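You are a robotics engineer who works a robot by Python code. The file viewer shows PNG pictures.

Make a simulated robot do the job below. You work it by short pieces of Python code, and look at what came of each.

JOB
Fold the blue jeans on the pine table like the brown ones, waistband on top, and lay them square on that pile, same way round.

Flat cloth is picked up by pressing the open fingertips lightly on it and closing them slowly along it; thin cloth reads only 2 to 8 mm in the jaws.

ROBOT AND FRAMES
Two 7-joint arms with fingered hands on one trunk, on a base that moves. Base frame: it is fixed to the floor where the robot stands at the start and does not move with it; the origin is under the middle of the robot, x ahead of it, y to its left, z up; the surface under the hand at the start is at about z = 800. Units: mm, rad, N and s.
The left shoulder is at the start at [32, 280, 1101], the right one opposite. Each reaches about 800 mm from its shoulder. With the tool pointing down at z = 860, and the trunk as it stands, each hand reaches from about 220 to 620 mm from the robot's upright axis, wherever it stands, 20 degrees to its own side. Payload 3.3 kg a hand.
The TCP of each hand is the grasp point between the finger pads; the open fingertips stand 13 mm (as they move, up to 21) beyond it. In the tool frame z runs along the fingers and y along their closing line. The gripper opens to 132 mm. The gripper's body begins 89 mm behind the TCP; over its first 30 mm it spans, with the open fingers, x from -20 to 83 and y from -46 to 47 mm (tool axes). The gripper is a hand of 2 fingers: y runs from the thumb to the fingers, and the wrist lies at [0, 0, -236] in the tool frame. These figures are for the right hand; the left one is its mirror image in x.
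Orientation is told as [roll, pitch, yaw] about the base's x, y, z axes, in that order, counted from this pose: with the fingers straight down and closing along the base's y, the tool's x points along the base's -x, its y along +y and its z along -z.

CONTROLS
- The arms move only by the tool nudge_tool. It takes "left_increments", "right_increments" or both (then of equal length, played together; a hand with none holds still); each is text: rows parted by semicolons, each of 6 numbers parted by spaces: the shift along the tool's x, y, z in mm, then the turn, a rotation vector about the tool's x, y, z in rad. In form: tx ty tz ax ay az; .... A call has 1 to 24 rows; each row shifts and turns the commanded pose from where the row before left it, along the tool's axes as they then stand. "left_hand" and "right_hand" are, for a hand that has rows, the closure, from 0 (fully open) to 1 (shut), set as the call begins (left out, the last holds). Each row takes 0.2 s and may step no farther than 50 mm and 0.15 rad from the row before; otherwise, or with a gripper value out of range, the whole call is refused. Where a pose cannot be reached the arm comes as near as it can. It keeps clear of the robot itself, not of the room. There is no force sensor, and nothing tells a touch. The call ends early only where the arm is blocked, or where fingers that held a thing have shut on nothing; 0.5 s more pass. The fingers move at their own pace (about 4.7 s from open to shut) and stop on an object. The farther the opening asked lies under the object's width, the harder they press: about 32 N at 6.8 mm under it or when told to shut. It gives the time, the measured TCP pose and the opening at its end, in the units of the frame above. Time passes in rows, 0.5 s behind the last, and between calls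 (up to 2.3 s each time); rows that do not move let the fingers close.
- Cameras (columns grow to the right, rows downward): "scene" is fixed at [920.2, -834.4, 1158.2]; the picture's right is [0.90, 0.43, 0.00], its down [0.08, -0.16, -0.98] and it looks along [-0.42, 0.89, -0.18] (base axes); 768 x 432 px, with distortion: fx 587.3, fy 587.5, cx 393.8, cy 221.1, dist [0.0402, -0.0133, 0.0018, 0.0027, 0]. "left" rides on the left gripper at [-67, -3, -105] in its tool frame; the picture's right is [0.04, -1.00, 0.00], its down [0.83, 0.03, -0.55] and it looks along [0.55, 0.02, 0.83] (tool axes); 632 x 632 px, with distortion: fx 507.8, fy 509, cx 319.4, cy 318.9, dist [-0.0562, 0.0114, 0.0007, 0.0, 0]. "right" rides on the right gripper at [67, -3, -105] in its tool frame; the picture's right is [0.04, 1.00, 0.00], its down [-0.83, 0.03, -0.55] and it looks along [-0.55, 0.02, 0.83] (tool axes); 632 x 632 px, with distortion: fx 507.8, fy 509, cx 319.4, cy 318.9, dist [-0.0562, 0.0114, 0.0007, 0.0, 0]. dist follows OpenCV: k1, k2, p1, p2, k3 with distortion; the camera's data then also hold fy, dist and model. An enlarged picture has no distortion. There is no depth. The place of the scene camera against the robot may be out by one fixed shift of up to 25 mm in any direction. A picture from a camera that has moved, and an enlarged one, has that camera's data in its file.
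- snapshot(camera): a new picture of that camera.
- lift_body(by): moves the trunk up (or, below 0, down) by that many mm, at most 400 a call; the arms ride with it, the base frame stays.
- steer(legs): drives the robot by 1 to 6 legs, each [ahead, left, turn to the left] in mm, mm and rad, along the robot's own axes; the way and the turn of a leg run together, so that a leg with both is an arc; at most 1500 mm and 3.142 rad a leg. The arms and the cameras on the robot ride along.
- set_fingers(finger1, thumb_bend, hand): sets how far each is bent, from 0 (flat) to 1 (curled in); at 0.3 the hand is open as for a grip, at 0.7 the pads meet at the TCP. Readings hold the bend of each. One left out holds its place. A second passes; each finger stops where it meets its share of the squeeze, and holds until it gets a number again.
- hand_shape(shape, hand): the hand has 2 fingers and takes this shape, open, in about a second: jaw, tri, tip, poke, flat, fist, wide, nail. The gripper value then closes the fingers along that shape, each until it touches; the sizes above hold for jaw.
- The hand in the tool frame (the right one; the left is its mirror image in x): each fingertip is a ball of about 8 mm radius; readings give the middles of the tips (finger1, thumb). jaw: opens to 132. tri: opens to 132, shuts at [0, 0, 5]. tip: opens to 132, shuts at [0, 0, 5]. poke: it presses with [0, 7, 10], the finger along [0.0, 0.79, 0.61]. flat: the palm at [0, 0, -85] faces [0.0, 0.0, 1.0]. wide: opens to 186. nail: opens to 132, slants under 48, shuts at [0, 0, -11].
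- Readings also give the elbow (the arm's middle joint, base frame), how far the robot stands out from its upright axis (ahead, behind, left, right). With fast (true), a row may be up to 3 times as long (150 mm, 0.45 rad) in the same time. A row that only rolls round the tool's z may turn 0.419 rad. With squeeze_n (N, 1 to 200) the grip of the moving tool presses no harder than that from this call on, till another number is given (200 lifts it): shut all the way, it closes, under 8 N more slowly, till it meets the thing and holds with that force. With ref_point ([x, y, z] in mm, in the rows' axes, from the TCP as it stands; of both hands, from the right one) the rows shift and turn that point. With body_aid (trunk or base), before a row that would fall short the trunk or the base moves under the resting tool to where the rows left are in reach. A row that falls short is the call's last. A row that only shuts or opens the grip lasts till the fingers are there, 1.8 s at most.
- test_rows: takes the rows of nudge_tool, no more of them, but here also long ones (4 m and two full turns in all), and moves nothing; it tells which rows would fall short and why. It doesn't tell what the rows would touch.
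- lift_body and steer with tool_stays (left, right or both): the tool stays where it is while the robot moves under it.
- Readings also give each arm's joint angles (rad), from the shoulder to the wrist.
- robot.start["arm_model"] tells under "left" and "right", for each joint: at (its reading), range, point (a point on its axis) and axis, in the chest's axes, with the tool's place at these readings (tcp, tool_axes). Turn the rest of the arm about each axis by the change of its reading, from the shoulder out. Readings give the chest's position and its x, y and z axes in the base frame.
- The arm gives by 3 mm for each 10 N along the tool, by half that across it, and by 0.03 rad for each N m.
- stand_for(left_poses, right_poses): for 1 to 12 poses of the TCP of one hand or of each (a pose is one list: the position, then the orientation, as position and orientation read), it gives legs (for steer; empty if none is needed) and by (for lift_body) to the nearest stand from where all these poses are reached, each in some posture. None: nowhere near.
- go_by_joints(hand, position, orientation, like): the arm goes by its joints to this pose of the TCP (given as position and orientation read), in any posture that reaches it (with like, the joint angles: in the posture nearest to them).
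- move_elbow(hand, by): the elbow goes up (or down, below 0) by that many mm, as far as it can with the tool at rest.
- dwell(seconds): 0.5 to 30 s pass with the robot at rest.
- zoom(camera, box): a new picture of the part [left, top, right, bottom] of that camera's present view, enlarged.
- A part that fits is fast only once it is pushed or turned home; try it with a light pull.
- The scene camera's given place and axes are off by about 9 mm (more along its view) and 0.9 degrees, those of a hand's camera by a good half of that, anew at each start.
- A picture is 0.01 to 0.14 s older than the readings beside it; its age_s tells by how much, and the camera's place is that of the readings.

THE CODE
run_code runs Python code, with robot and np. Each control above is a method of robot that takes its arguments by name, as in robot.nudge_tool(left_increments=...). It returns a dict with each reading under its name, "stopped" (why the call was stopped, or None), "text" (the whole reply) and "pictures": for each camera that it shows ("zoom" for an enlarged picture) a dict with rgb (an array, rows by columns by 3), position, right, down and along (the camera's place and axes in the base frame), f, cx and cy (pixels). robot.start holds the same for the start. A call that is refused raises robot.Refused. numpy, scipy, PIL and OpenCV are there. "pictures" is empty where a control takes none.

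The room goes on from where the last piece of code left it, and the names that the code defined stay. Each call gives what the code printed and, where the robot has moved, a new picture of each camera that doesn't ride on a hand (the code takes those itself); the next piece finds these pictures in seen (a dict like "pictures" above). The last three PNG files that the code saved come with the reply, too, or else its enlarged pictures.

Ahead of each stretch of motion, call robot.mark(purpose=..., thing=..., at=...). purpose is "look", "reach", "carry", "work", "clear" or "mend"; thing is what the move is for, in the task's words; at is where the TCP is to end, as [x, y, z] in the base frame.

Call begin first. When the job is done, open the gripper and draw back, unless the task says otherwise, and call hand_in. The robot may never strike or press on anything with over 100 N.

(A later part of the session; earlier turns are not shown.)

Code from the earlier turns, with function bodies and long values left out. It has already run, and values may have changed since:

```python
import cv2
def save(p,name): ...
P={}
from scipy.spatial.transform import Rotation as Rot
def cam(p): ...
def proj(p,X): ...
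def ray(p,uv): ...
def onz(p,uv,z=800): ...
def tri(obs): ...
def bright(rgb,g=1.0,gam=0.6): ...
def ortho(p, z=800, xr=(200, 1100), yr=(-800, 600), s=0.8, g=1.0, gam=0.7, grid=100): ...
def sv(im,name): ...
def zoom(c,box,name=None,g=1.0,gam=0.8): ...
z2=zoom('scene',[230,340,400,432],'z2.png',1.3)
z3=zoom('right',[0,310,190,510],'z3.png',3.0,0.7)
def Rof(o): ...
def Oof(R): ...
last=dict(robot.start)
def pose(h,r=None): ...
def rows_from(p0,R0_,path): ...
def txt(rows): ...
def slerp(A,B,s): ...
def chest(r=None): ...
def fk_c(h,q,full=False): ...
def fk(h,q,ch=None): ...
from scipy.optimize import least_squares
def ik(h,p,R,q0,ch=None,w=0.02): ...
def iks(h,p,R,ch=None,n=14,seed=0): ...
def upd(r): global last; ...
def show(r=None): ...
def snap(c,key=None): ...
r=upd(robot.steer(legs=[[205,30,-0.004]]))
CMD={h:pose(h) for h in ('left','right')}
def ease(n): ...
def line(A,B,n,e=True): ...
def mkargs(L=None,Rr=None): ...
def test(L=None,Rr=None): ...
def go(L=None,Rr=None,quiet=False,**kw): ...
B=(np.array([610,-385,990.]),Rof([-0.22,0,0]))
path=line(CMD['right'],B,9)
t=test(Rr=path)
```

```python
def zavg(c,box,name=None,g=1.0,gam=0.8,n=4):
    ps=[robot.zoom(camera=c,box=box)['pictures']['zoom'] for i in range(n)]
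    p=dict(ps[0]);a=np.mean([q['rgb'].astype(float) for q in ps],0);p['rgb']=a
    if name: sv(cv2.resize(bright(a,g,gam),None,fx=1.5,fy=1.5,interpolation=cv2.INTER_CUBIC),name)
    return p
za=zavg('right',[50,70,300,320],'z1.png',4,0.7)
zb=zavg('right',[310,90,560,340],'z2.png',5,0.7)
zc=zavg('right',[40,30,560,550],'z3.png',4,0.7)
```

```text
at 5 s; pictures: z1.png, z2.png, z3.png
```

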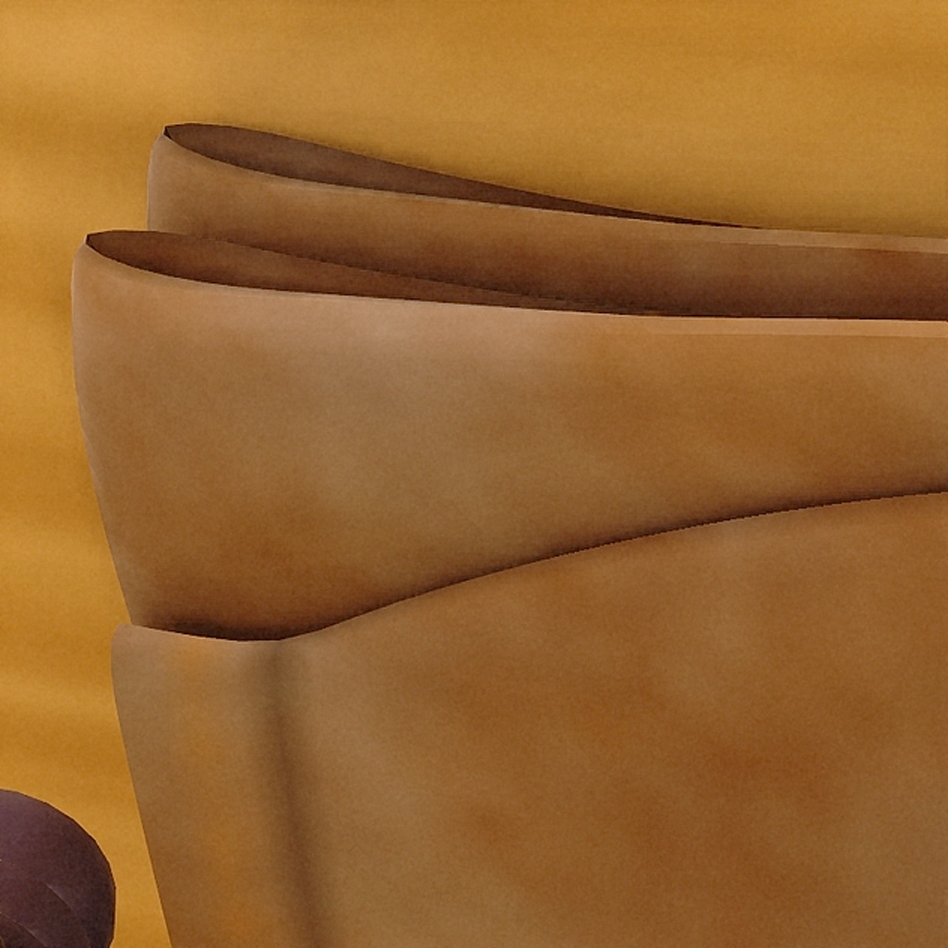

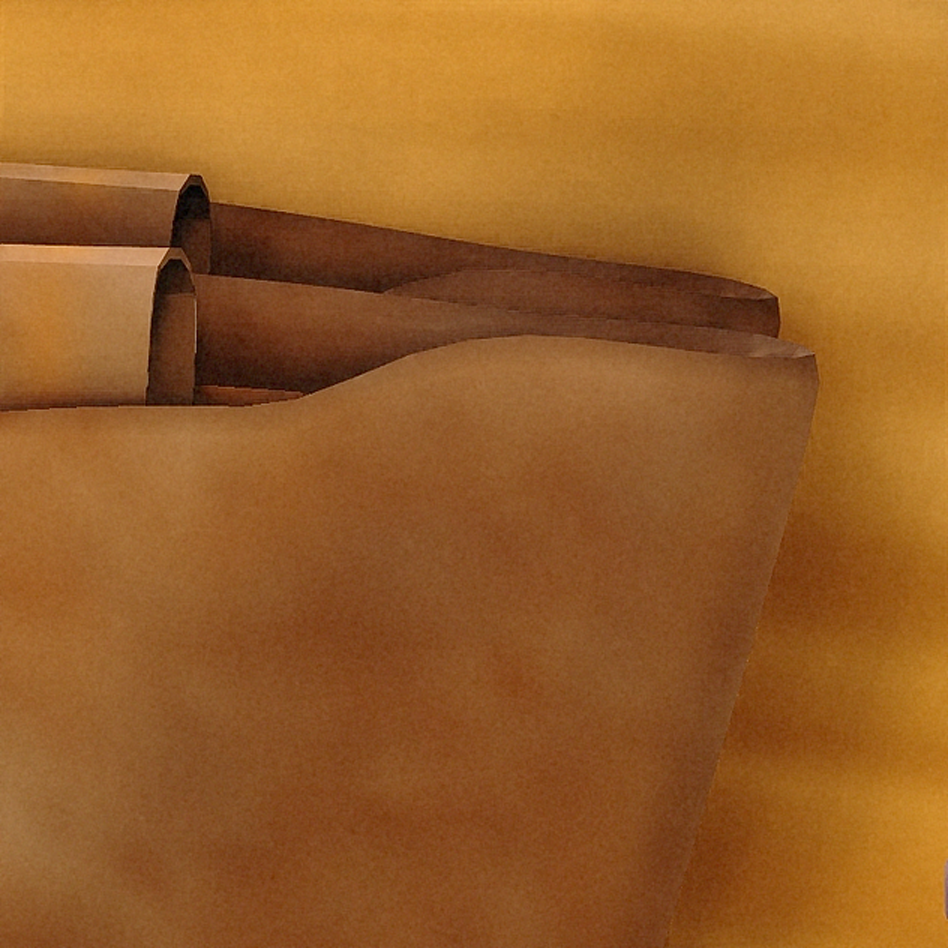

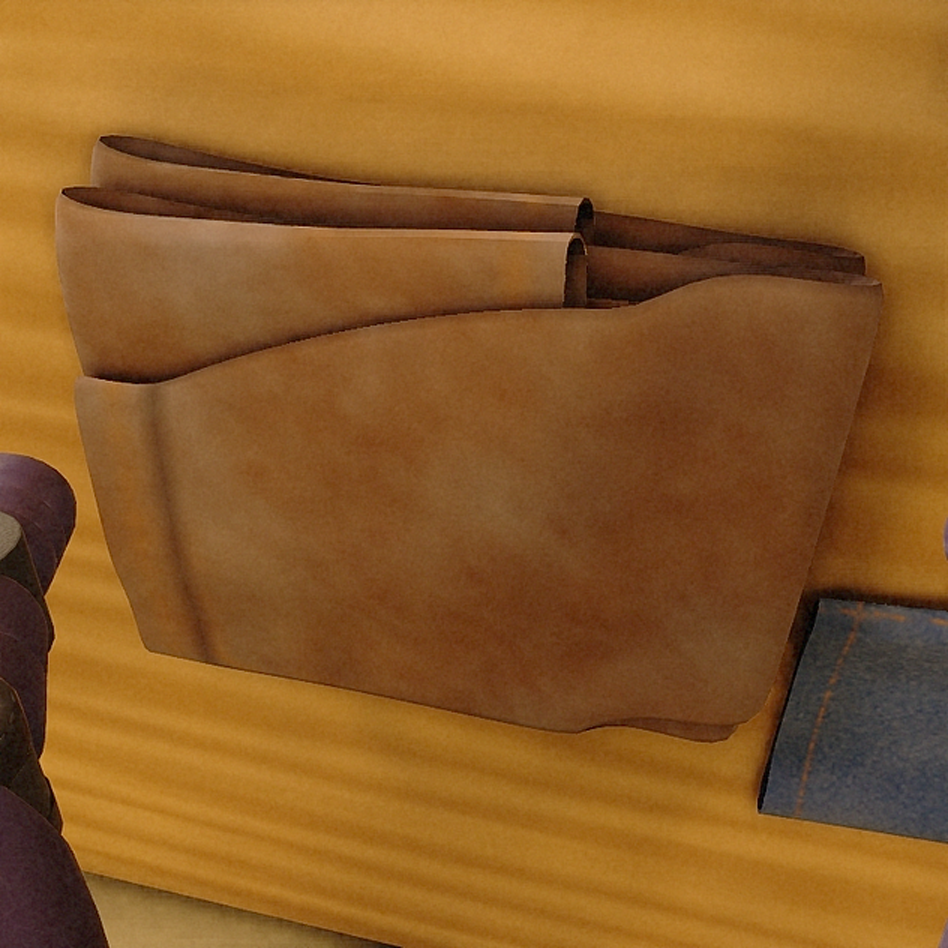

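```python
s=1/1.5
print('near-left top',tri([(z3,[252,125]),(zb,[814*s,356*s])]))
print('near-left low',tri([(z3,[285,72]),(zb,[778*s,298*s])]))
print('far-left top',tri([(z3,[352,510]),(zc,[762*s,720*s])]))
print('far-left low',tri([(z3,[343,533]),(zc,[728*s,738*s])]))
print('far hem inner corner',tri([(z3,[414,373]),(zc,[819*s,599*s])]))
print('far hem outer corner',tri([(z3,[456,595]),(zc,[759*s,812*s])]))
for z in (835,840,845,850):
    print(z);print(onz(zc,np.array([[76,377],[146,650],[580,732],[762,720],[882,285],[62,190],[585,240],[100,137]])*s,z).round())
zs=zoom('scene',[440,250,660,374],'z1.png',1.3)
zl=zoom('left',[0,0,400,400],'z2.png',1.3)
sv(ortho(P['right1'],z=808,g=2.5,xr=(450,950),yr=(-400,300),s=1.5,grid=50),'o_r.png')
```

```text
near-left top (array([ 618.265, -314.881,  834.599]), [np.float64(0.13184876057068853), np.float64(0.1318487605707315)])
near-left low (array([ 618.877, -316.38 ,  806.6  ]), [np.float64(0.19229906548465953), np.float64(0.19229906548463624)])
far-left top (array([ 782.424, -315.522,  839.955]), [np.float64(0.4277708852627898), np.float64(0.42777088526286067)])
far-left low (array([ 801.707, -324.708,  833.893]), [np.float64(1.0755020224377765), np.float64(1.0755020224376233)])
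far hem inner corner (array([ 749.361, -299.892,  805.075]), [np.float64(1.2608237570073044), np.float64(1.2608237570070997)])
far hem outer corner (array([ 864.357, -300.56 ,  812.641]), [np.float64(1.161192038562164), np.float64(1.1611920385623689)])
835
[[ 682. -578.  835.]
 [ 812. -576.  835.]
 [ 811. -383.  835.]
 [ 787. -315.  835.]
 [ 618. -315.  835.]
 [ 616. -566.  835.]
 [ 614. -398.  835.]
 [ 599. -549.  835.]]
840
[[ 679. -574.  840.]
 [ 807. -572.  840.]
 [ 806. -382.  840.]
 [ 782. -316.  840.]
 [ 617. -316.  840.]
 [ 614. -562.  840.]
 [ 613. -397.  840.]
 [ 598. -545.  840.]]
845
[[ 676. -570.  845.]
 [ 801. -568.  845.]
 [ 801. -382.  845.]
 [ 777. -317.  845.]
 [ 615. -317.  845.]
 [ 613. -559.  845.]
 [ 612. -397.  845.]
 [ 596. -542.  845.]]
850
[[ 674. -566.  850.]
 [ 796. -564.  850.]
 [ 796. -382.  850.]
 [ 772. -318.  850.]
 [ 614. -318.  850.]
 [ 611. -555.  850.]
 [ 610. -396.  850.]
 [ 595. -538.  850.]]
at 5 s; pictures: z1.png, z2.png, o_r.png
```

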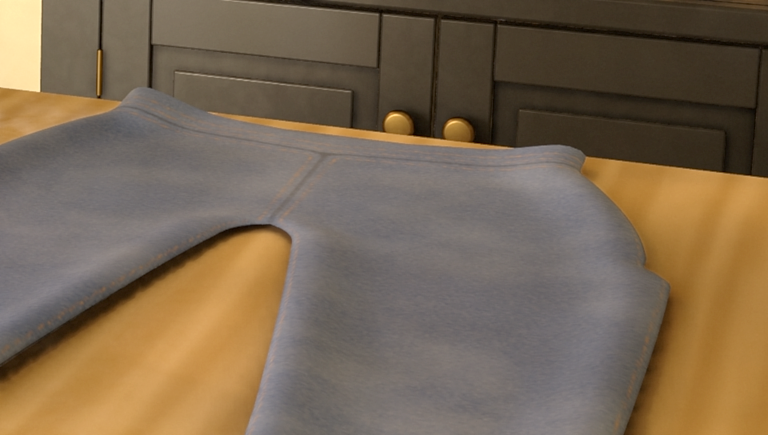

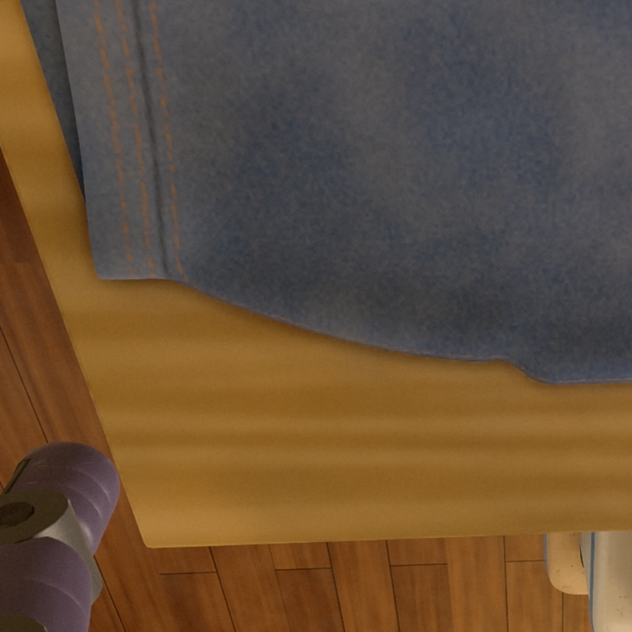

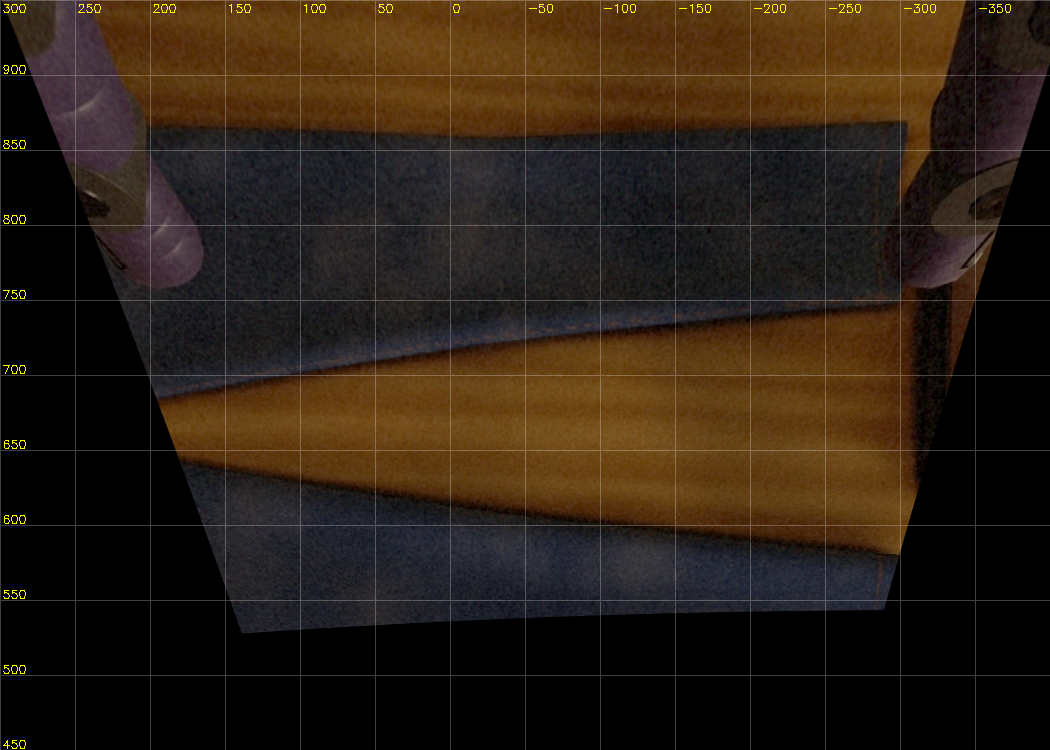

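```python
for h,tg in (('right',[850,-262,820]),('left',[815,350,820])):
    for dz,dx in ((0,0),(-50,0),(0,25),(-50,25)):
        c,C=chest();ch=(c+[dx,0,dz],C)
        for pit in (0,-0.2,-0.3,-0.4,-0.5,-0.6):
            R=Rof([0,pit,0])@Rot.from_rotvec([0,0,np.pi if h=='right' else 0]).as_matrix()
            q0=[1.8,0.5,-1.9,1.2,-1.1,0,-2.2]
            q,e,a,m,pts=ik(h,tg,R,q0,ch)
            print(h,dz,dx,pit,round(e,1),round(a,3),round(m,2),q.round(2))
zt=zoom('scene',[230,230,390,340],'z1.png',1.5)
print(proj(zt,[[608,-315,969],[608,-459,1001]]))
zu=zoom('scene',[400,130,520,210],'z2.png',1.5)
p,R=pose('left');print(proj(zu,[p+R@np.array(t) for t in last['left_fingertips']]))
zv=zoom('scene',[380,250,768,340],'z3.png',1.2)
```

```text
right 0 0 0 47.7 0.159 0.0 [ 1.76  0.04 -2.57  0.43 -0.95  0.87 -2.44]
right 0 0 -0.2 18.9 0.06 0.0 [ 1.73  0.03 -2.57  0.38 -0.86  0.8  -2.4 ]
right 0 0 -0.3 4.4 0.013 0.0 [ 1.73  0.03 -2.57  0.38 -0.8   0.75 -2.36]
right 0 0 -0.4 0.3 0.001 0.34 [ 1.77  0.18 -2.22  0.62 -0.91  0.36 -2.49]
right 0 0 -0.5 0.1 0.0 0.51 [ 1.76  0.34 -2.02  0.9  -0.91  0.05 -2.49]
right 0 0 -0.6 0.0 0.0 0.53 [ 1.73  0.45 -1.93  1.1  -0.86 -0.15 -2.47]
right -50 0 0 48.9 0.168 0.0 [ 1.86  0.04 -2.57  0.47 -1.02  0.91 -2.48]
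right -50 0 -0.2 19.9 0.066 0.0 [ 1.84  0.03 -2.57  0.42 -0.93  0.85 -2.43]
right -50 0 -0.3 5.3 0.017 0.0 [ 1.83  0.03 -2.57  0.41 -0.88  0.8  -2.4 ]
right -50 0 -0.4 0.3 0.001 0.29 [ 1.88  0.17 -2.27  0.65 -0.96  0.45 -2.47]
right -50 0 -0.5 0.1 0.0 0.49 [ 1.87  0.33 -2.05  0.92 -0.97  0.13 -2.46]
right -50 0 -0.6 0.0 0.0 0.53 [ 1.85  0.45 -1.95  1.12 -0.94 -0.09 -2.43]
right 0 25 0 35.0 0.119 0.0 [ 1.77  0.03 -2.57  0.45 -0.99  0.88 -2.46]
right 0 25 -0.2 5.8 0.019 0.0 [ 1.75  0.03 -2.57  0.42 -0.9   0.81 -2.41]
right 0 25 -0.3 0.3 0.001 0.27 [ 1.8   0.16 -2.29  0.65 -0.96  0.48 -2.46]
right 0 25 -0.4 0.1 0.0 0.48 [ 1.8   0.33 -2.06  0.92 -0.98  0.15 -2.45]
right 0 25 -0.5 0.0 0.0 0.52 [ 1.77  0.45 -1.96  1.12 -0.95 -0.07 -2.43]
right 0 25 -0.6 0.0 0.0 0.57 [ 1.73  0.54 -1.89  1.28 -0.9  -0.25 -2.42]
right -50 25 0 36.6 0.128 0.0 [ 1.88  0.04 -2.57  0.49 -1.07  0.92 -2.5 ]
right -50 25 -0.2 7.3 0.025 0.0 [ 1.86  0.03 -2.57  0.46 -0.98  0.86 -2.45]
right -50 25 -0.3 0.3 0.001 0.21 [ 1.91  0.15 -2.36  0.67 -1.    0.58 -2.44]
right -50 25 -0.4 0.1 0.0 0.44 [ 1.92  0.31 -2.12  0.93 -1.03  0.24 -2.43]
right -50 25 -0.5 0.0 0.0 0.46 [ 1.9   0.44 -2.    1.14 -1.01  0.02 -2.39]
right -50 25 -0.6 0.0 0.0 0.49 [ 1.86  0.53 -1.92  1.31 -0.98 -0.17 -2.37]
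left 0 0 0 29.6 0.101 0.0 [ 1.77  0.1  -2.57  0.45 -1.02  0.89 -2.54]
left 0 0 -0.2 0.8 0.003 0.0 [ 1.79  0.13 -2.57  0.52 -0.87  0.79 -2.42]
left 0 0 -0.3 0.1 0.001 0.36 [ 1.82  0.31 -2.2   0.78 -1.    0.37 -2.52]
left 0 0 -0.4 0.1 0.0 0.49 [ 1.81  0.46 -2.05  1.03 -0.98  0.11 -2.48]
left 0 0 -0.5 0.0 0.0 0.52 [ 1.78  0.57 -1.95  1.21 -0.94 -0.09 -2.46]
left 0 0 -0.6 0.0 0.0 0.53 [ 1.73  0.66 -1.87  1.36 -0.89 -0.26 -2.47]
left -50 0 0 31.6 0.111 0.0 [ 1.88  0.1  -2.57  0.5  -1.1   0.92 -2.58]
left -50 0 -0.2 2.1 0.007 0.0 [ 1.88  0.12 -2.57  0.5  -0.98  0.85 -2.5 ]
left -50 0 -0.3 0.2 0.001 0.3 [ 1.94  0.29 -2.27  0.8  -1.04  0.47 -2.5 ]
left -50 0 -0.4 0.1 0.0 0.43 [ 1.94  0.44 -2.1   1.04 -1.03  0.2  -2.46]
left -50 0 -0.5 0.0 0.0 0.46 [ 1.91  0.56 -1.99  1.23 -1.01 -0.01 -2.43]
left -50 0 -0.6 0.0 0.0 0.49 [ 1.87  0.66 -1.9   1.38 -0.97 -0.19 -2.41]
left 0 25 0 17.4 0.061 0.0 [ 1.78  0.1  -2.57  0.48 -1.07  0.9  -2.56]
left 0 25 -0.2 0.2 0.001 0.28 [ 1.85  0.28 -2.29  0.79 -1.04  0.49 -2.5 ]
left 0 25 -0.3 0.1 0.0 0.43 [ 1.86  0.44 -2.11  1.04 -1.03  0.22 -2.45]
left 0 25 -0.4 0.0 0.0 0.46 [ 1.83  0.55 -2.    1.23 -1.01  0.01 -2.42]
left 0 25 -0.5 0.0 0.0 0.49 [ 1.79  0.65 -1.92  1.38 -0.98 -0.17 -2.41]
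left 0 25 -0.6 0.0 0.0 0.54 [ 1.72  0.73 -1.84  1.51 -0.93 -0.33 -2.42]
left -50 25 0 19.8 0.07 0.0 [ 1.89  0.11 -2.57  0.53 -1.15  0.93 -2.61]
left -50 25 -0.2 0.2 0.001 0.2 [ 1.97  0.26 -2.37  0.81 -1.06  0.6  -2.48]
left -50 25 -0.3 0.1 0.0 0.39 [ 1.99  0.42 -2.17  1.05 -1.08  0.32 -2.43]
left -50 25 -0.4 0.1 0.0 0.41 [ 1.97  0.54 -2.06  1.25 -1.06  0.11 -2.39]
left -50 25 -0.5 0.0 0.0 0.43 [ 1.93  0.64 -1.97  1.41 -1.04 -0.08 -2.36]
left -50 25 -0.6 0.0 0.0 0.46 [ 1.88  0.73 -1.89  1.54 -1.01 -0.24 -2.35]
[[499.284 252.042]
 [148.256 291.848]]
[[465.351 205.809]
 [321.931 245.358]]
at 5 s; pictures: z1.png, z2.png, z3.png
```

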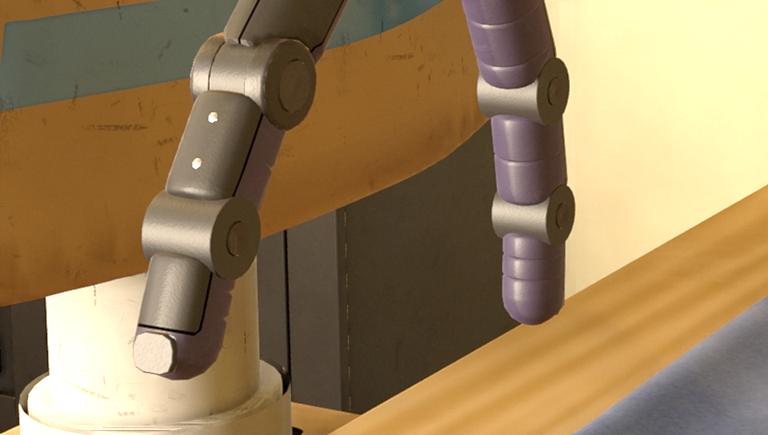

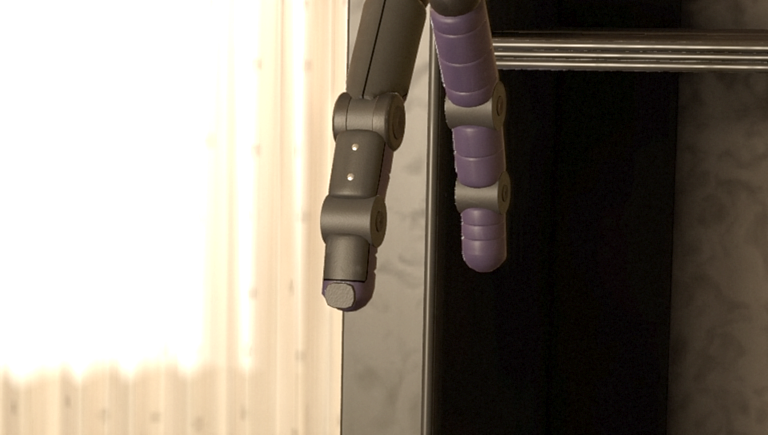

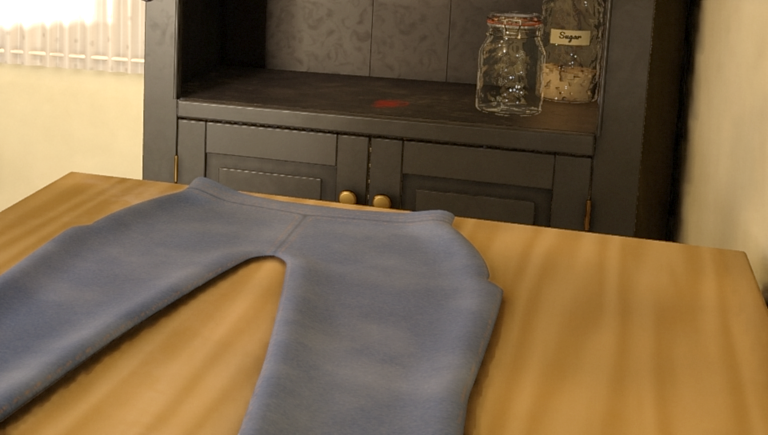

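```python
tc=onz(zl,[[147,547]],800)[0];print('table corner',tc)
print('waist near corner',onz(zl,[[97,278],[180,282],[510,362],[545,383]],810))
pr,Rr_=pose('right');pl,Rl_=pose('left')
obs=[(zt,[533,295],pr+Rr_@np.array(last['right_fingertips'][0])),(zt,[188,345],pr+Rr_@np.array(last['right_fingertips'][1])),
     (zu,[484,249],pl+Rl_@np.array(last['left_fingertips'][0])),(zu,[350,286],pl+Rl_@np.array(last['left_fingertips'][1])),
     (zv,[72,172],tc),(zv,[745,251],np.array([1062,tc[1],800])),(z2,[62,345],np.array([464,-300,808.]))]
def fixcam(p,x):
    q=dict(p);Rc=Rot.from_rotvec(x[3:]).as_matrix();q['position']=np.array(p['position'])+x[:3]
    for k in('right','down','along'):q[k]=Rc@np.array(p[k])
    return q
def res(x):
    return np.r_[np.concatenate([(proj(fixcam(p,x),X)[0]-uv)/p['f']*587 for p,uv,X in obs]),x[:3]/25,x[3:]/0.02]
SC=least_squares(res,np.zeros(6),x_scale=[10,10,10,.01,.01,.01]).x;print(SC,res(SC).round(1))
def scene(key=None,box=None):
    p=robot.zoom(camera='scene',box=box)['pictures']['zoom'] if box else robot.snapshot(camera='scene')['pictures']['scene']
    p=fixcam(p,SC)
    if key:P[key]=p
    return p
p=scene('s2',[230,230,700,432])
sv(ortho(p,z=808,xr=(400,950),yr=(-350,500),s=1.3,grid=50),'o_s.png')
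print(onz(fixcam(zs,SC),[[140,90],[583,155],[325,154],[272,224],[668,283]],812))
```

```text
table corner [365.078 454.126 800.   ]
waist near corner [[523.546 424.09  810.   ]
 [519.871 386.867 810.   ]
 [473.466 238.216 810.   ]
 [461.585 221.522 810.   ]]
[-32.658  15.36   -4.141   0.017  -0.008  -0.015] [ 0.1 -0.  -1.7 -0.9  0.3 -0.4 -0.4 -0.2 -1.  -1.6 -0.5  1.6  3.3  1.6 -1.3  0.6 -0.2  0.9 -0.4 -0.7]
[[529.204 437.911 812.   ]
 [801.624 416.147 812.   ]
 [666.246 348.471 812.   ]
 [667.665 208.484 812.   ]
 [858.802 207.722 812.   ]]
at 5 s; pictures: o_s.png
```

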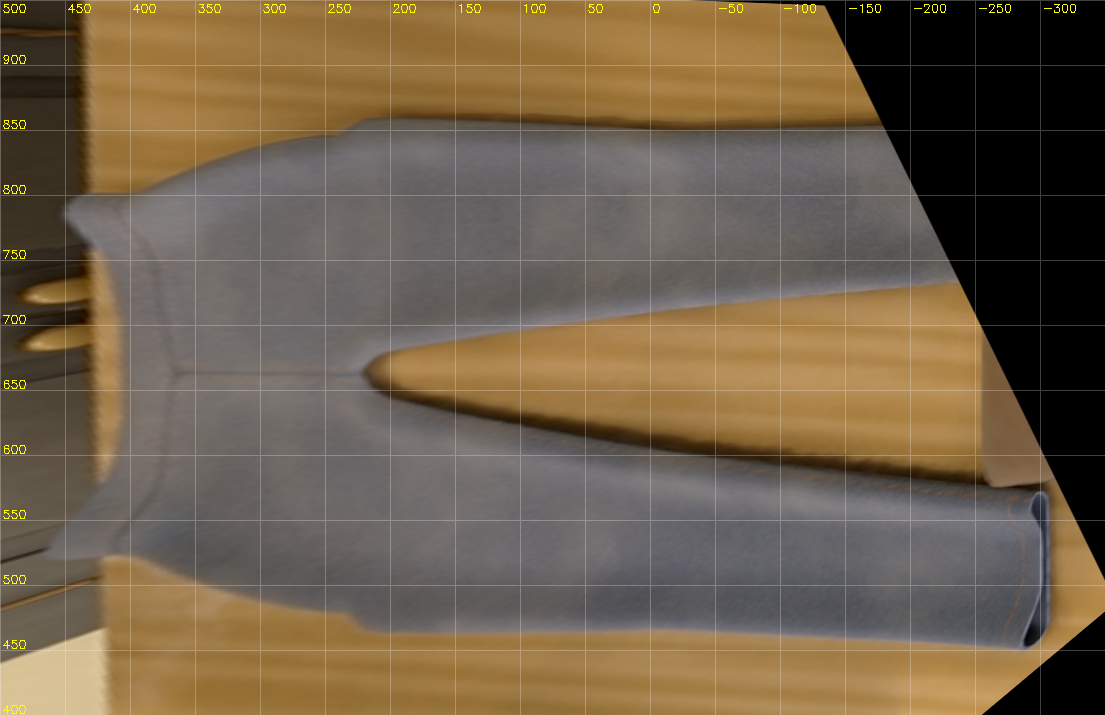

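```python
RL=Rof([0,-0.42,0]);RR=Rof([0,-0.5,0])
def tcp_for(G,R,tz=12): return np.array(G,float)-R@np.array([0,0,tz])
AL=(tcp_for([803,355,865],RL),RL);AR=(tcp_for([849,-245,865],RR),RR)
n=12
L=line(CMD['left'],AL,n);Rr=line(CMD['right'],AR,n)
t=test(L,Rr)
if 'short' not in t:
    robot.mark(purpose='reach',thing='far leg of the blue jeans, at waist and hem',at=AR[0].round().tolist())
    go(L,Rr,left_hand=0.55,right_hand=0.55)
    pl=snap('left','left3');pr=snap('right','right3')
    sv(bright(pl['rgb'],1.2,0.8),'l.png');sv(bright(pr['rgb'],2.5,0.7),'r.png')
    print(last['left_bend'],last['right_bend'])
```

```text
every row is in reach
left fingertips at the last pose, as now bent (base frame): [[799.0, 428.0, 873.0], [799.0, 279.0, 873.0]]
right fingertips at the last pose, as now bent (base frame): [[844.0, -172.0, 872.0], [844.0, -320.0, 872.0]]
left cmd [798.1 355.  876. ] err [-1.1 -1.   1.4] rot [ 0.     0.001 -0.004] w 58.9 tips [[0.0, 37.0, 5.0], [0.5, -38.4, 5.2]] q [2.066, 0.524, -2.217, 1.3, -0.951, 0.169, -2.313]
right cmd [ 843.2 -245.   875.5] err [-1.4 -1.   0.8] rot [-0.002 -0.004 -0.003] w 58.6 tips [[0.4, 37.4, 5.2], [-0.4, -38.6, 3.7]] q [1.96, 0.344, -2.143, 1.087, -0.929, 0.122, 0.833]
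t 8.9 chest [220.8, 29.4, 1101.1]
[0.52, 0.52] [0.52, 0.52]
at 9 s; pictures: scene, l.png, r.png
```

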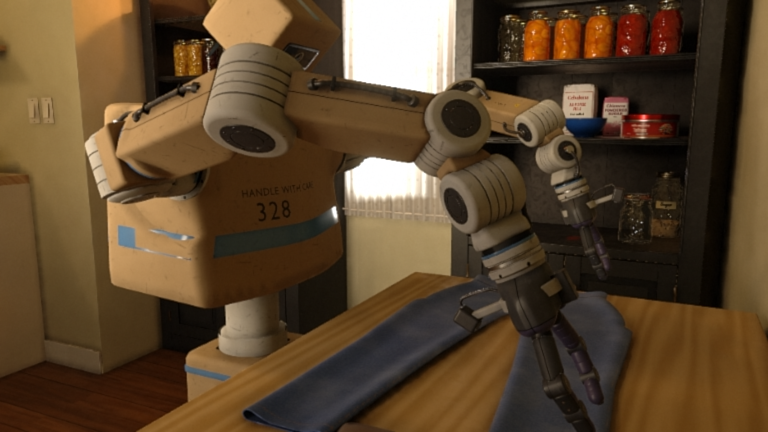

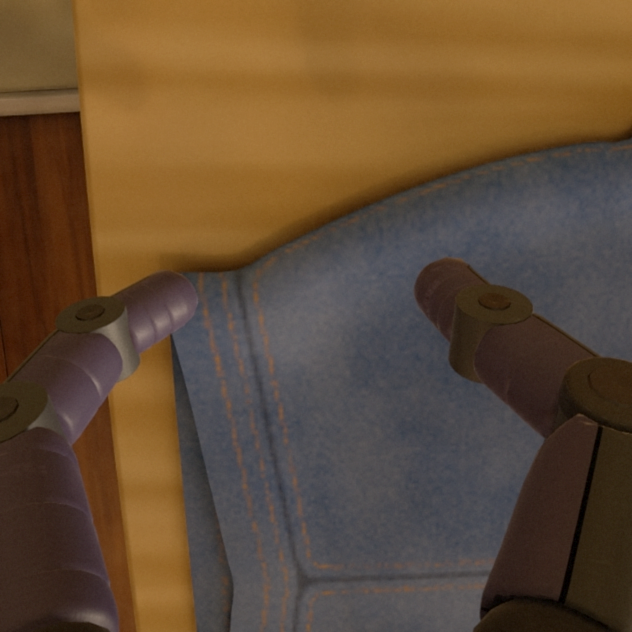

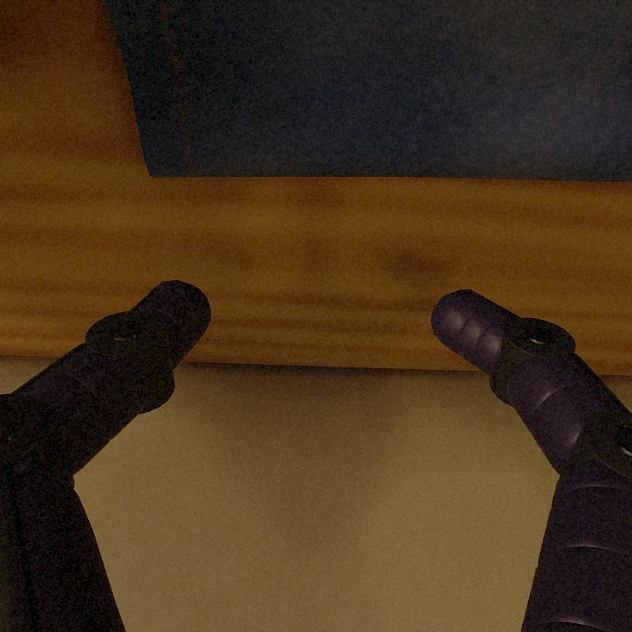

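```python
TZ=5
def tips(h):
    p,R=pose(h);return np.array([p+R@np.array(t) for t in last[h+'_fingertips']])
for h,k in(('left','left3'),('right','right3')):
    print(h,tips(h),proj(P[k],tips(h)))
sv(ortho(P['left3'],z=808,xr=(630,900),yr=(200,480),s=3,grid=20),'o_l.png')
sv(ortho(P['right3'],z=812,g=3,xr=(740,950),yr=(-360,-120),s=3,grid=20),'o_r.png')
print('hem corner',tri([(P['right3'],[150,177]),(zc,[759/1.5,812/1.5]),(z3,[456,595])]))
print('table far edge',onz(P['right3'],[[300,364],[200,361]],800),onz(P['right0'],[[300,583]],800),onz(P['right2'],[[300,563]],800))
print('table left edge',onz(P['left3'],[[76,50],[133,620]],800))
```

```text
left [[799.182 390.992 872.833]
 [798.505 315.594 872.446]] [[178.366 300.313]
 [472.767 291.097]]
right [[ 844.072 -208.615  871.488]
 [ 843.823 -284.611  873.321]] [[461.686 297.483]
 [164.625 292.682]]
hem corner (array([ 862.097, -301.393,  815.669]), [np.float64(2.8128132322745993), np.float64(1.9213074290576933), np.float64(2.088236113130794)])
table far edge [[1065.797 -253.316  800.   ]
 [1066.527 -324.205  800.   ]] [[1066.4    -98.108  800.   ]] [[1056.377 -430.325  800.   ]]
table left edge [[888.074 445.015 800.   ]
 [643.643 448.468 800.   ]]
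at 9 s; pictures: o_l.png, o_r.png
```

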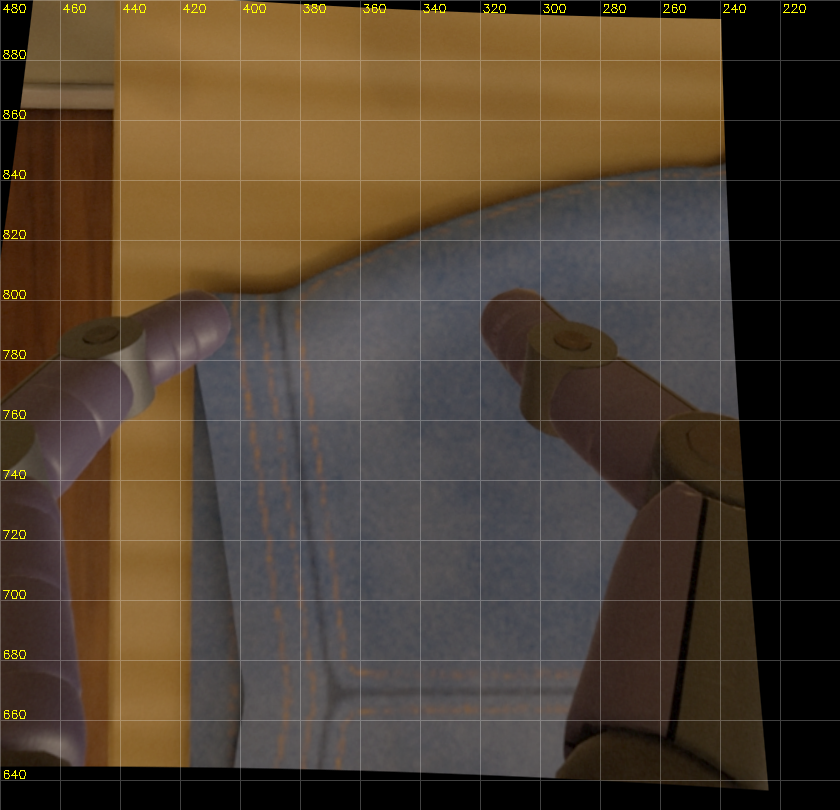

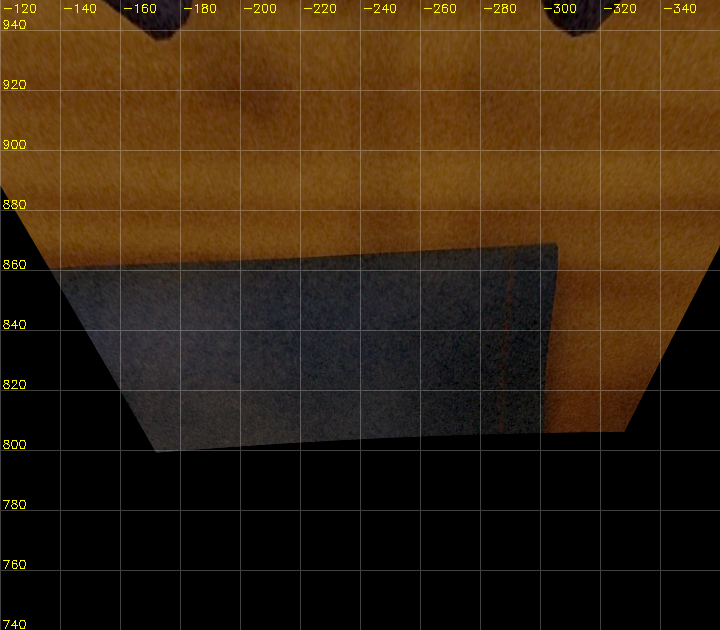

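```python
def tcp_for(G,R,tz=5): return np.array(G,float)-R@np.array([0,0,tz])
RL=Rof([0,-0.42,0.25])
GL=np.array([802,347,812.]);GR=np.array([843,-246,812.])
L=line(CMD['left'],(tcp_for(GL,RL),RL),6);Rr=line(CMD['right'],(tcp_for(GR,RR),RR),6)
robot.mark(purpose='reach',thing='far leg of the blue jeans, at waist and hem',at=Rr[-1][0].round().tolist())
go(L,Rr)
print(tips('left'),tips('right'))
pl=snap('left','left4');pr=snap('right','right4')
sv(bright(pl['rgb'],1.2,0.8),'l.png');sv(bright(pr['rgb'],3,0.7),'r.png')
sv(scene(box=[520,230,680,330])['rgb'],'s.png')
```

```text
left cmd [800.  346.5 816.6] err [-1.2 -1.3  1.5] rot [ 0.003 -0.003 -0.003] w 59.4 tips [[0.0, 37.8, 4.5], [0.5, -38.4, 5.2]] q [1.911, 0.429, -2.19, 1.246, -0.97, 0.016, -2.032]
right cmd [ 840.6 -246.   816.4] err [-1.4 -1.1  0.3] rot [-0.    -0.004 -0.002] w 58.9 tips [[0.4, 37.4, 5.2], [-0.4, -38.6, 3.7]] q [1.833, 0.358, -2.142, 1.091, -0.841, 0.028, 0.829]
t 10.7 chest [220.7, 29.3, 1101.1]
[[791.358 382.314 814.067]
 [809.812 308.384 813.085]] [[ 841.436 -209.704  811.953]
 [ 841.26  -285.704  813.653]]
at 11 s; pictures: scene, l.png, r.png, s.png
```

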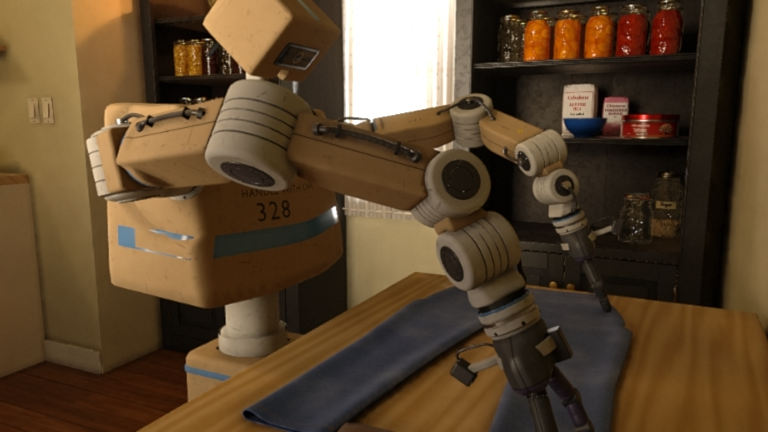

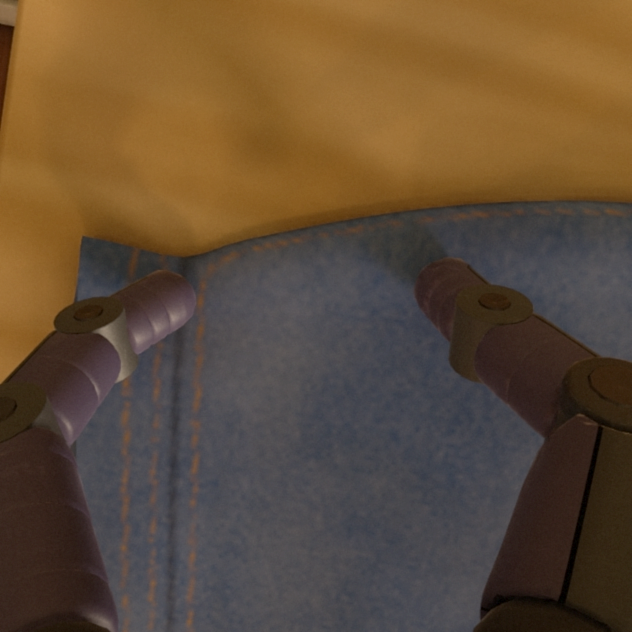

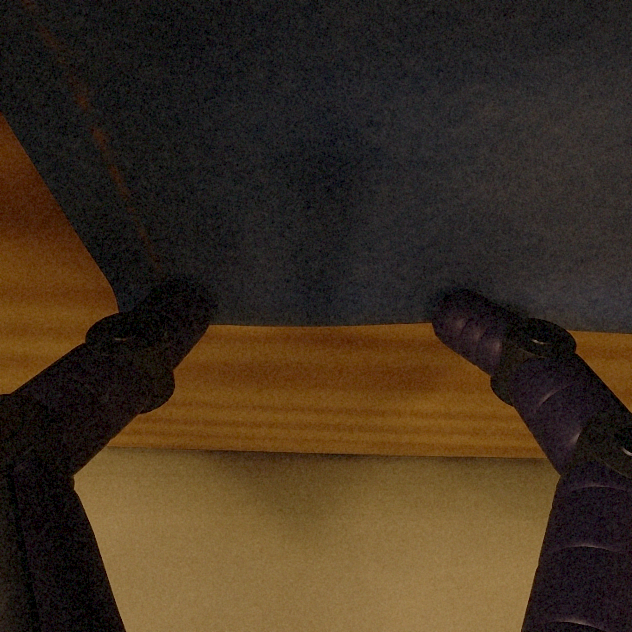

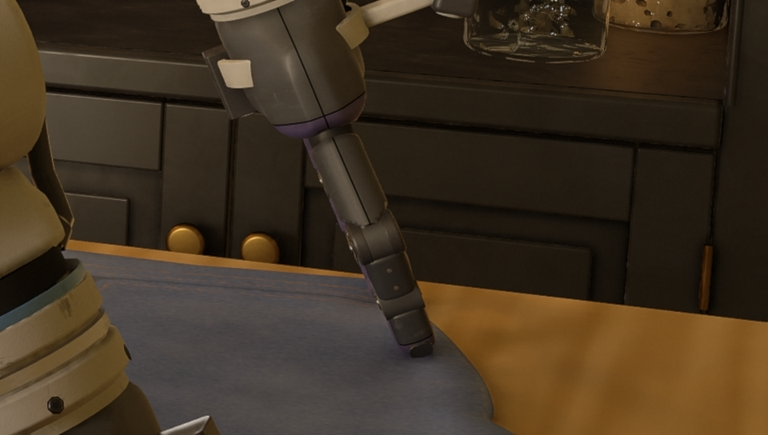

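```python
GL=np.array([801,347,806.]);GR=np.array([840,-246,806.])
L=line(CMD['left'],(tcp_for(GL,RL),RL),2,False);Rr=line(CMD['right'],(tcp_for(GR,RR),RR),2,False)
go(L,Rr)
print(tips('left'),tips('right'))
pl=snap('left','left5');pr=snap('right','right5')
sv(bright(pl['rgb'],1.2,0.8),'l.png');sv(bright(pr['rgb'],4,0.7),'r.png')
sv(scene(box=[560,270,660,330])['rgb'],'s.png')
```

```text
left cmd [799.  346.5 810.6] err [-0.5 -1.   5.9] rot [ 0.009 -0.009 -0.004] w 59.7 tips [[0.0, 37.8, 4.5], [0.2, -38.7, 5.6]] q [1.906, 0.429, -2.192, 1.248, -0.965, 0.003, -2.03]
right cmd [ 837.6 -246.   810.4] err [ 0.1 -0.8  4.5] rot [ 0.004 -0.011 -0.005] w 59.3 tips [[-0.3, 37.7, 5.5], [-0.4, -38.6, 3.7]] q [1.827, 0.365, -2.138, 1.105, -0.833, 0.014, 0.833]
t 11.6 chest [219.5, 29.1, 1101.3]
[[791.115 382.645 812.652]
 [810.006 308.522 811.083]] [[ 840.823 -209.094  810.414]
 [ 839.683 -285.396  811.7  ]]
at 12 s; pictures: scene, l.png, r.png, s.png
```

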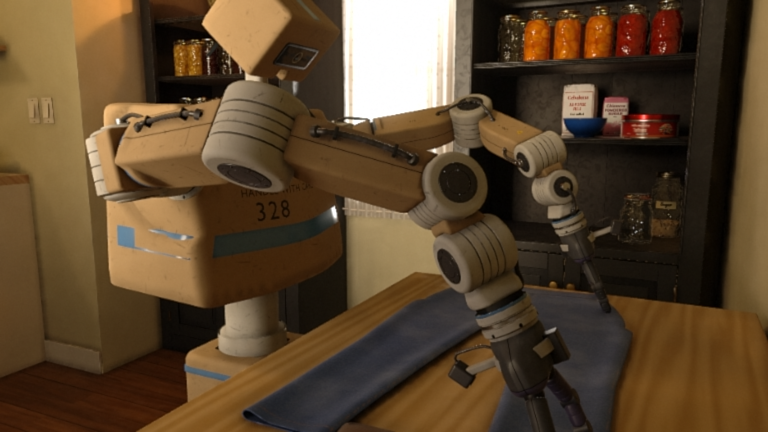

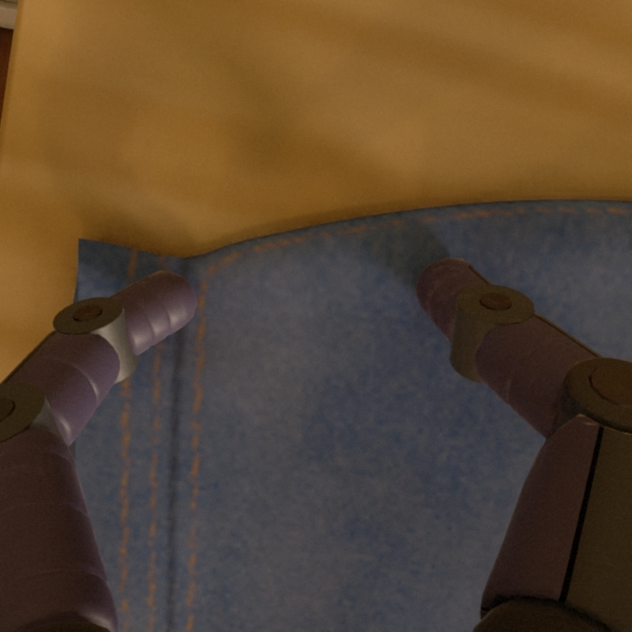

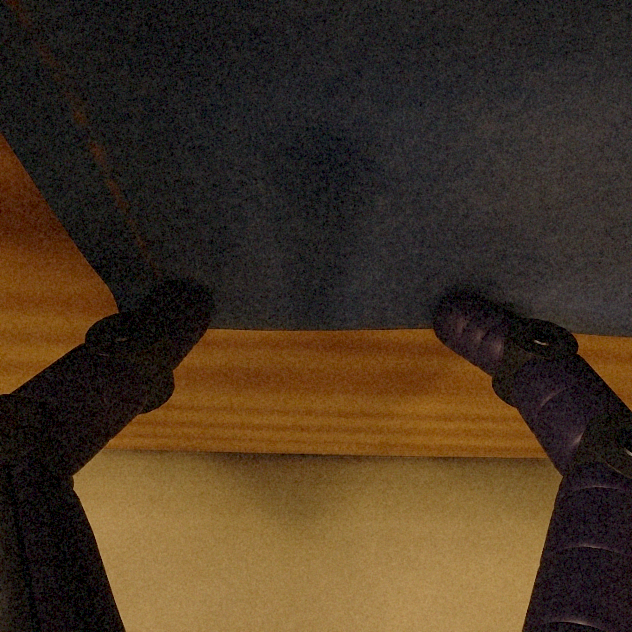

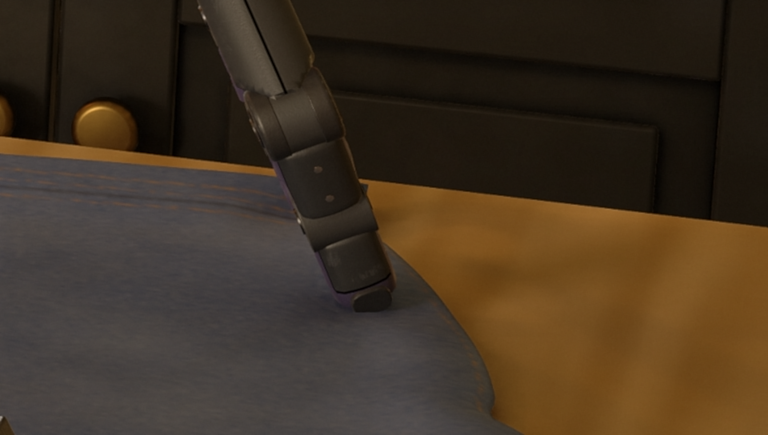

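```python
robot.mark(purpose='work',thing='far leg of the blue jeans: pinch its outer edge',at=[838,-212,812])
def sweep(G0,G1,R,n,rest,dz0=0):
    G0=np.array(G0,float);G1=np.array(G1,float)
    return [(tcp_for(G0+(G1-G0)*min(1,(i+1)/n),R),R) for i in range(n+rest)]
GL0=GL+[0,0,1.5];GR0=GR+[0,0,1.5]
GL=GL0+[5,-21,0];GR=GR0+[0,35,0]
go(sweep(GL0,GL,RL,10,3),sweep(GR0,GR,RR,10,3),left_hand=1,right_hand=1)
print(tips('left'),tips('right'))
def look(gl=1.2,gr=4,box=None):
    pl=snap('left','L');pr=snap('right','R')
    a=np.concatenate([bright(pl['rgb'],gl,0.8),bright(pr['rgb'],gr,0.7)],1);sv(a,'lr.png')
    if box: 
        p=scene('S',box);sv(bright(p['rgb'],1.3,0.85),'s.png')
look(box=[440,250,700,432])
```

```text
left cmd [804.  325.5 812.1] err [-0.6 -2.3  3.3] rot [ 0.004 -0.005 -0.005] w 18.7 tips [[-0.6, 25.8, 3.0], [0.7, 9.9, -3.9]] q [1.888, 0.363, -2.178, 1.197, -0.979, 0.021, -2.007]
right cmd [ 837.6 -211.   811.9] err [-1.4 -0.5  3.8] rot [-0.002 -0.008 -0.003] w 0.9 tips [[0.0, 6.6, 4.4], [0.0, -10.4, 5.0]] q [1.819, 0.284, -2.108, 1.084, -0.876, -0.007, 0.883]
t 14.7 chest [219.6, 29.4, 1101.1]
[[798.867 348.668 812.987]
 [798.817 332.249 818.689]] [[ 838.36  -204.913  811.844]
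 [ 838.601 -221.915  811.35 ]]
at 15 s; pictures: scene, lr.png, s.png
```

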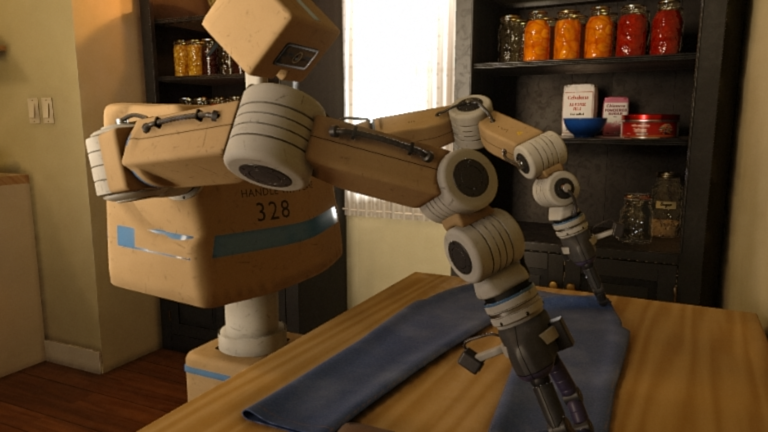

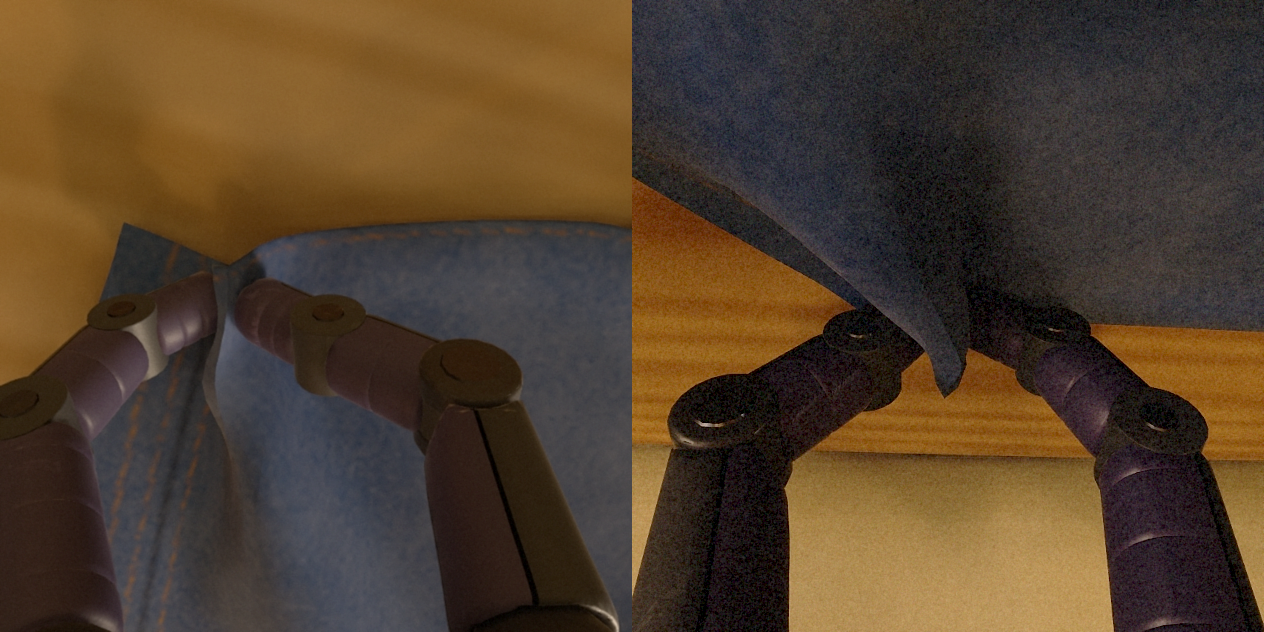

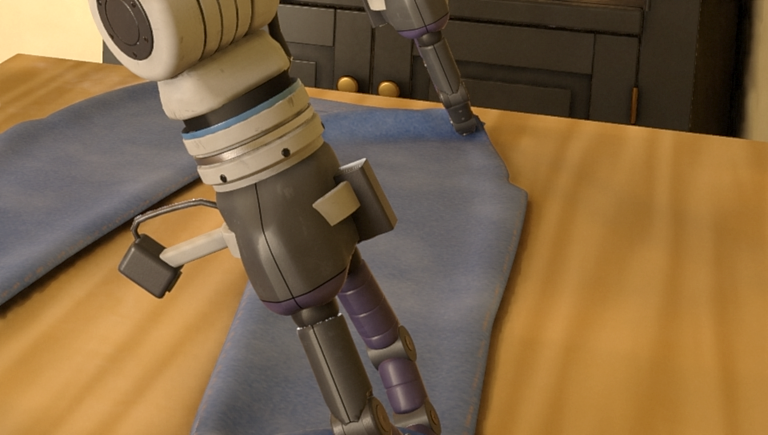

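```python
robot.mark(purpose='work',thing='fold the far leg of the blue jeans over the near one',at=[825,-211,860])
GL1=GL+[-12,3,45];GR1=GR+[-10,0,50]
def seg(G0,R0_,G1,R1,n,e=False):
    ss=ease(n) if e else np.arange(1,n+1)/n
    return [(tcp_for(np.array(G0)+(np.array(G1)-np.array(G0))*s,slerp(R0_,R1,s)),slerp(R0_,R1,s)) for s in ss]
go(seg(GL,RL,GL1,RL,5,True),seg(GR,RR,GR1,RR,5,True))
GL,GR=GL1,GR1
print(tips('left'),tips('right'))
look(box=[440,250,700,432])
```

```text
left cmd [792.  328.5 857.1] err [-0.6 -3.2  1.5] rot [-0.001 -0.004 -0.005] w 11.6 tips [[0.3, 26.0, 3.8], [0.0, 9.7, 0.6]] q [1.997, 0.415, -2.145, 1.309, -1.061, 0.042, -1.981]
right cmd [ 827.6 -211.   861.9] err [-2.1  0.   0.1] rot [ 0.002 -0.003  0.001] w 0.9 tips [[0.0, 6.6, 4.4], [0.9, -10.3, 5.2]] q [1.939, 0.321, -2.096, 1.196, -0.951, 0.026, 0.93]
t 16.6 chest [221.0, 29.4, 1101.5]
[[786.342 350.829 854.966]
 [789.285 334.769 858.035]] [[ 827.615 -204.391  858.157]
 [ 827.228 -221.29   856.992]]
at 17 s; pictures: scene, lr.png, s.png
```

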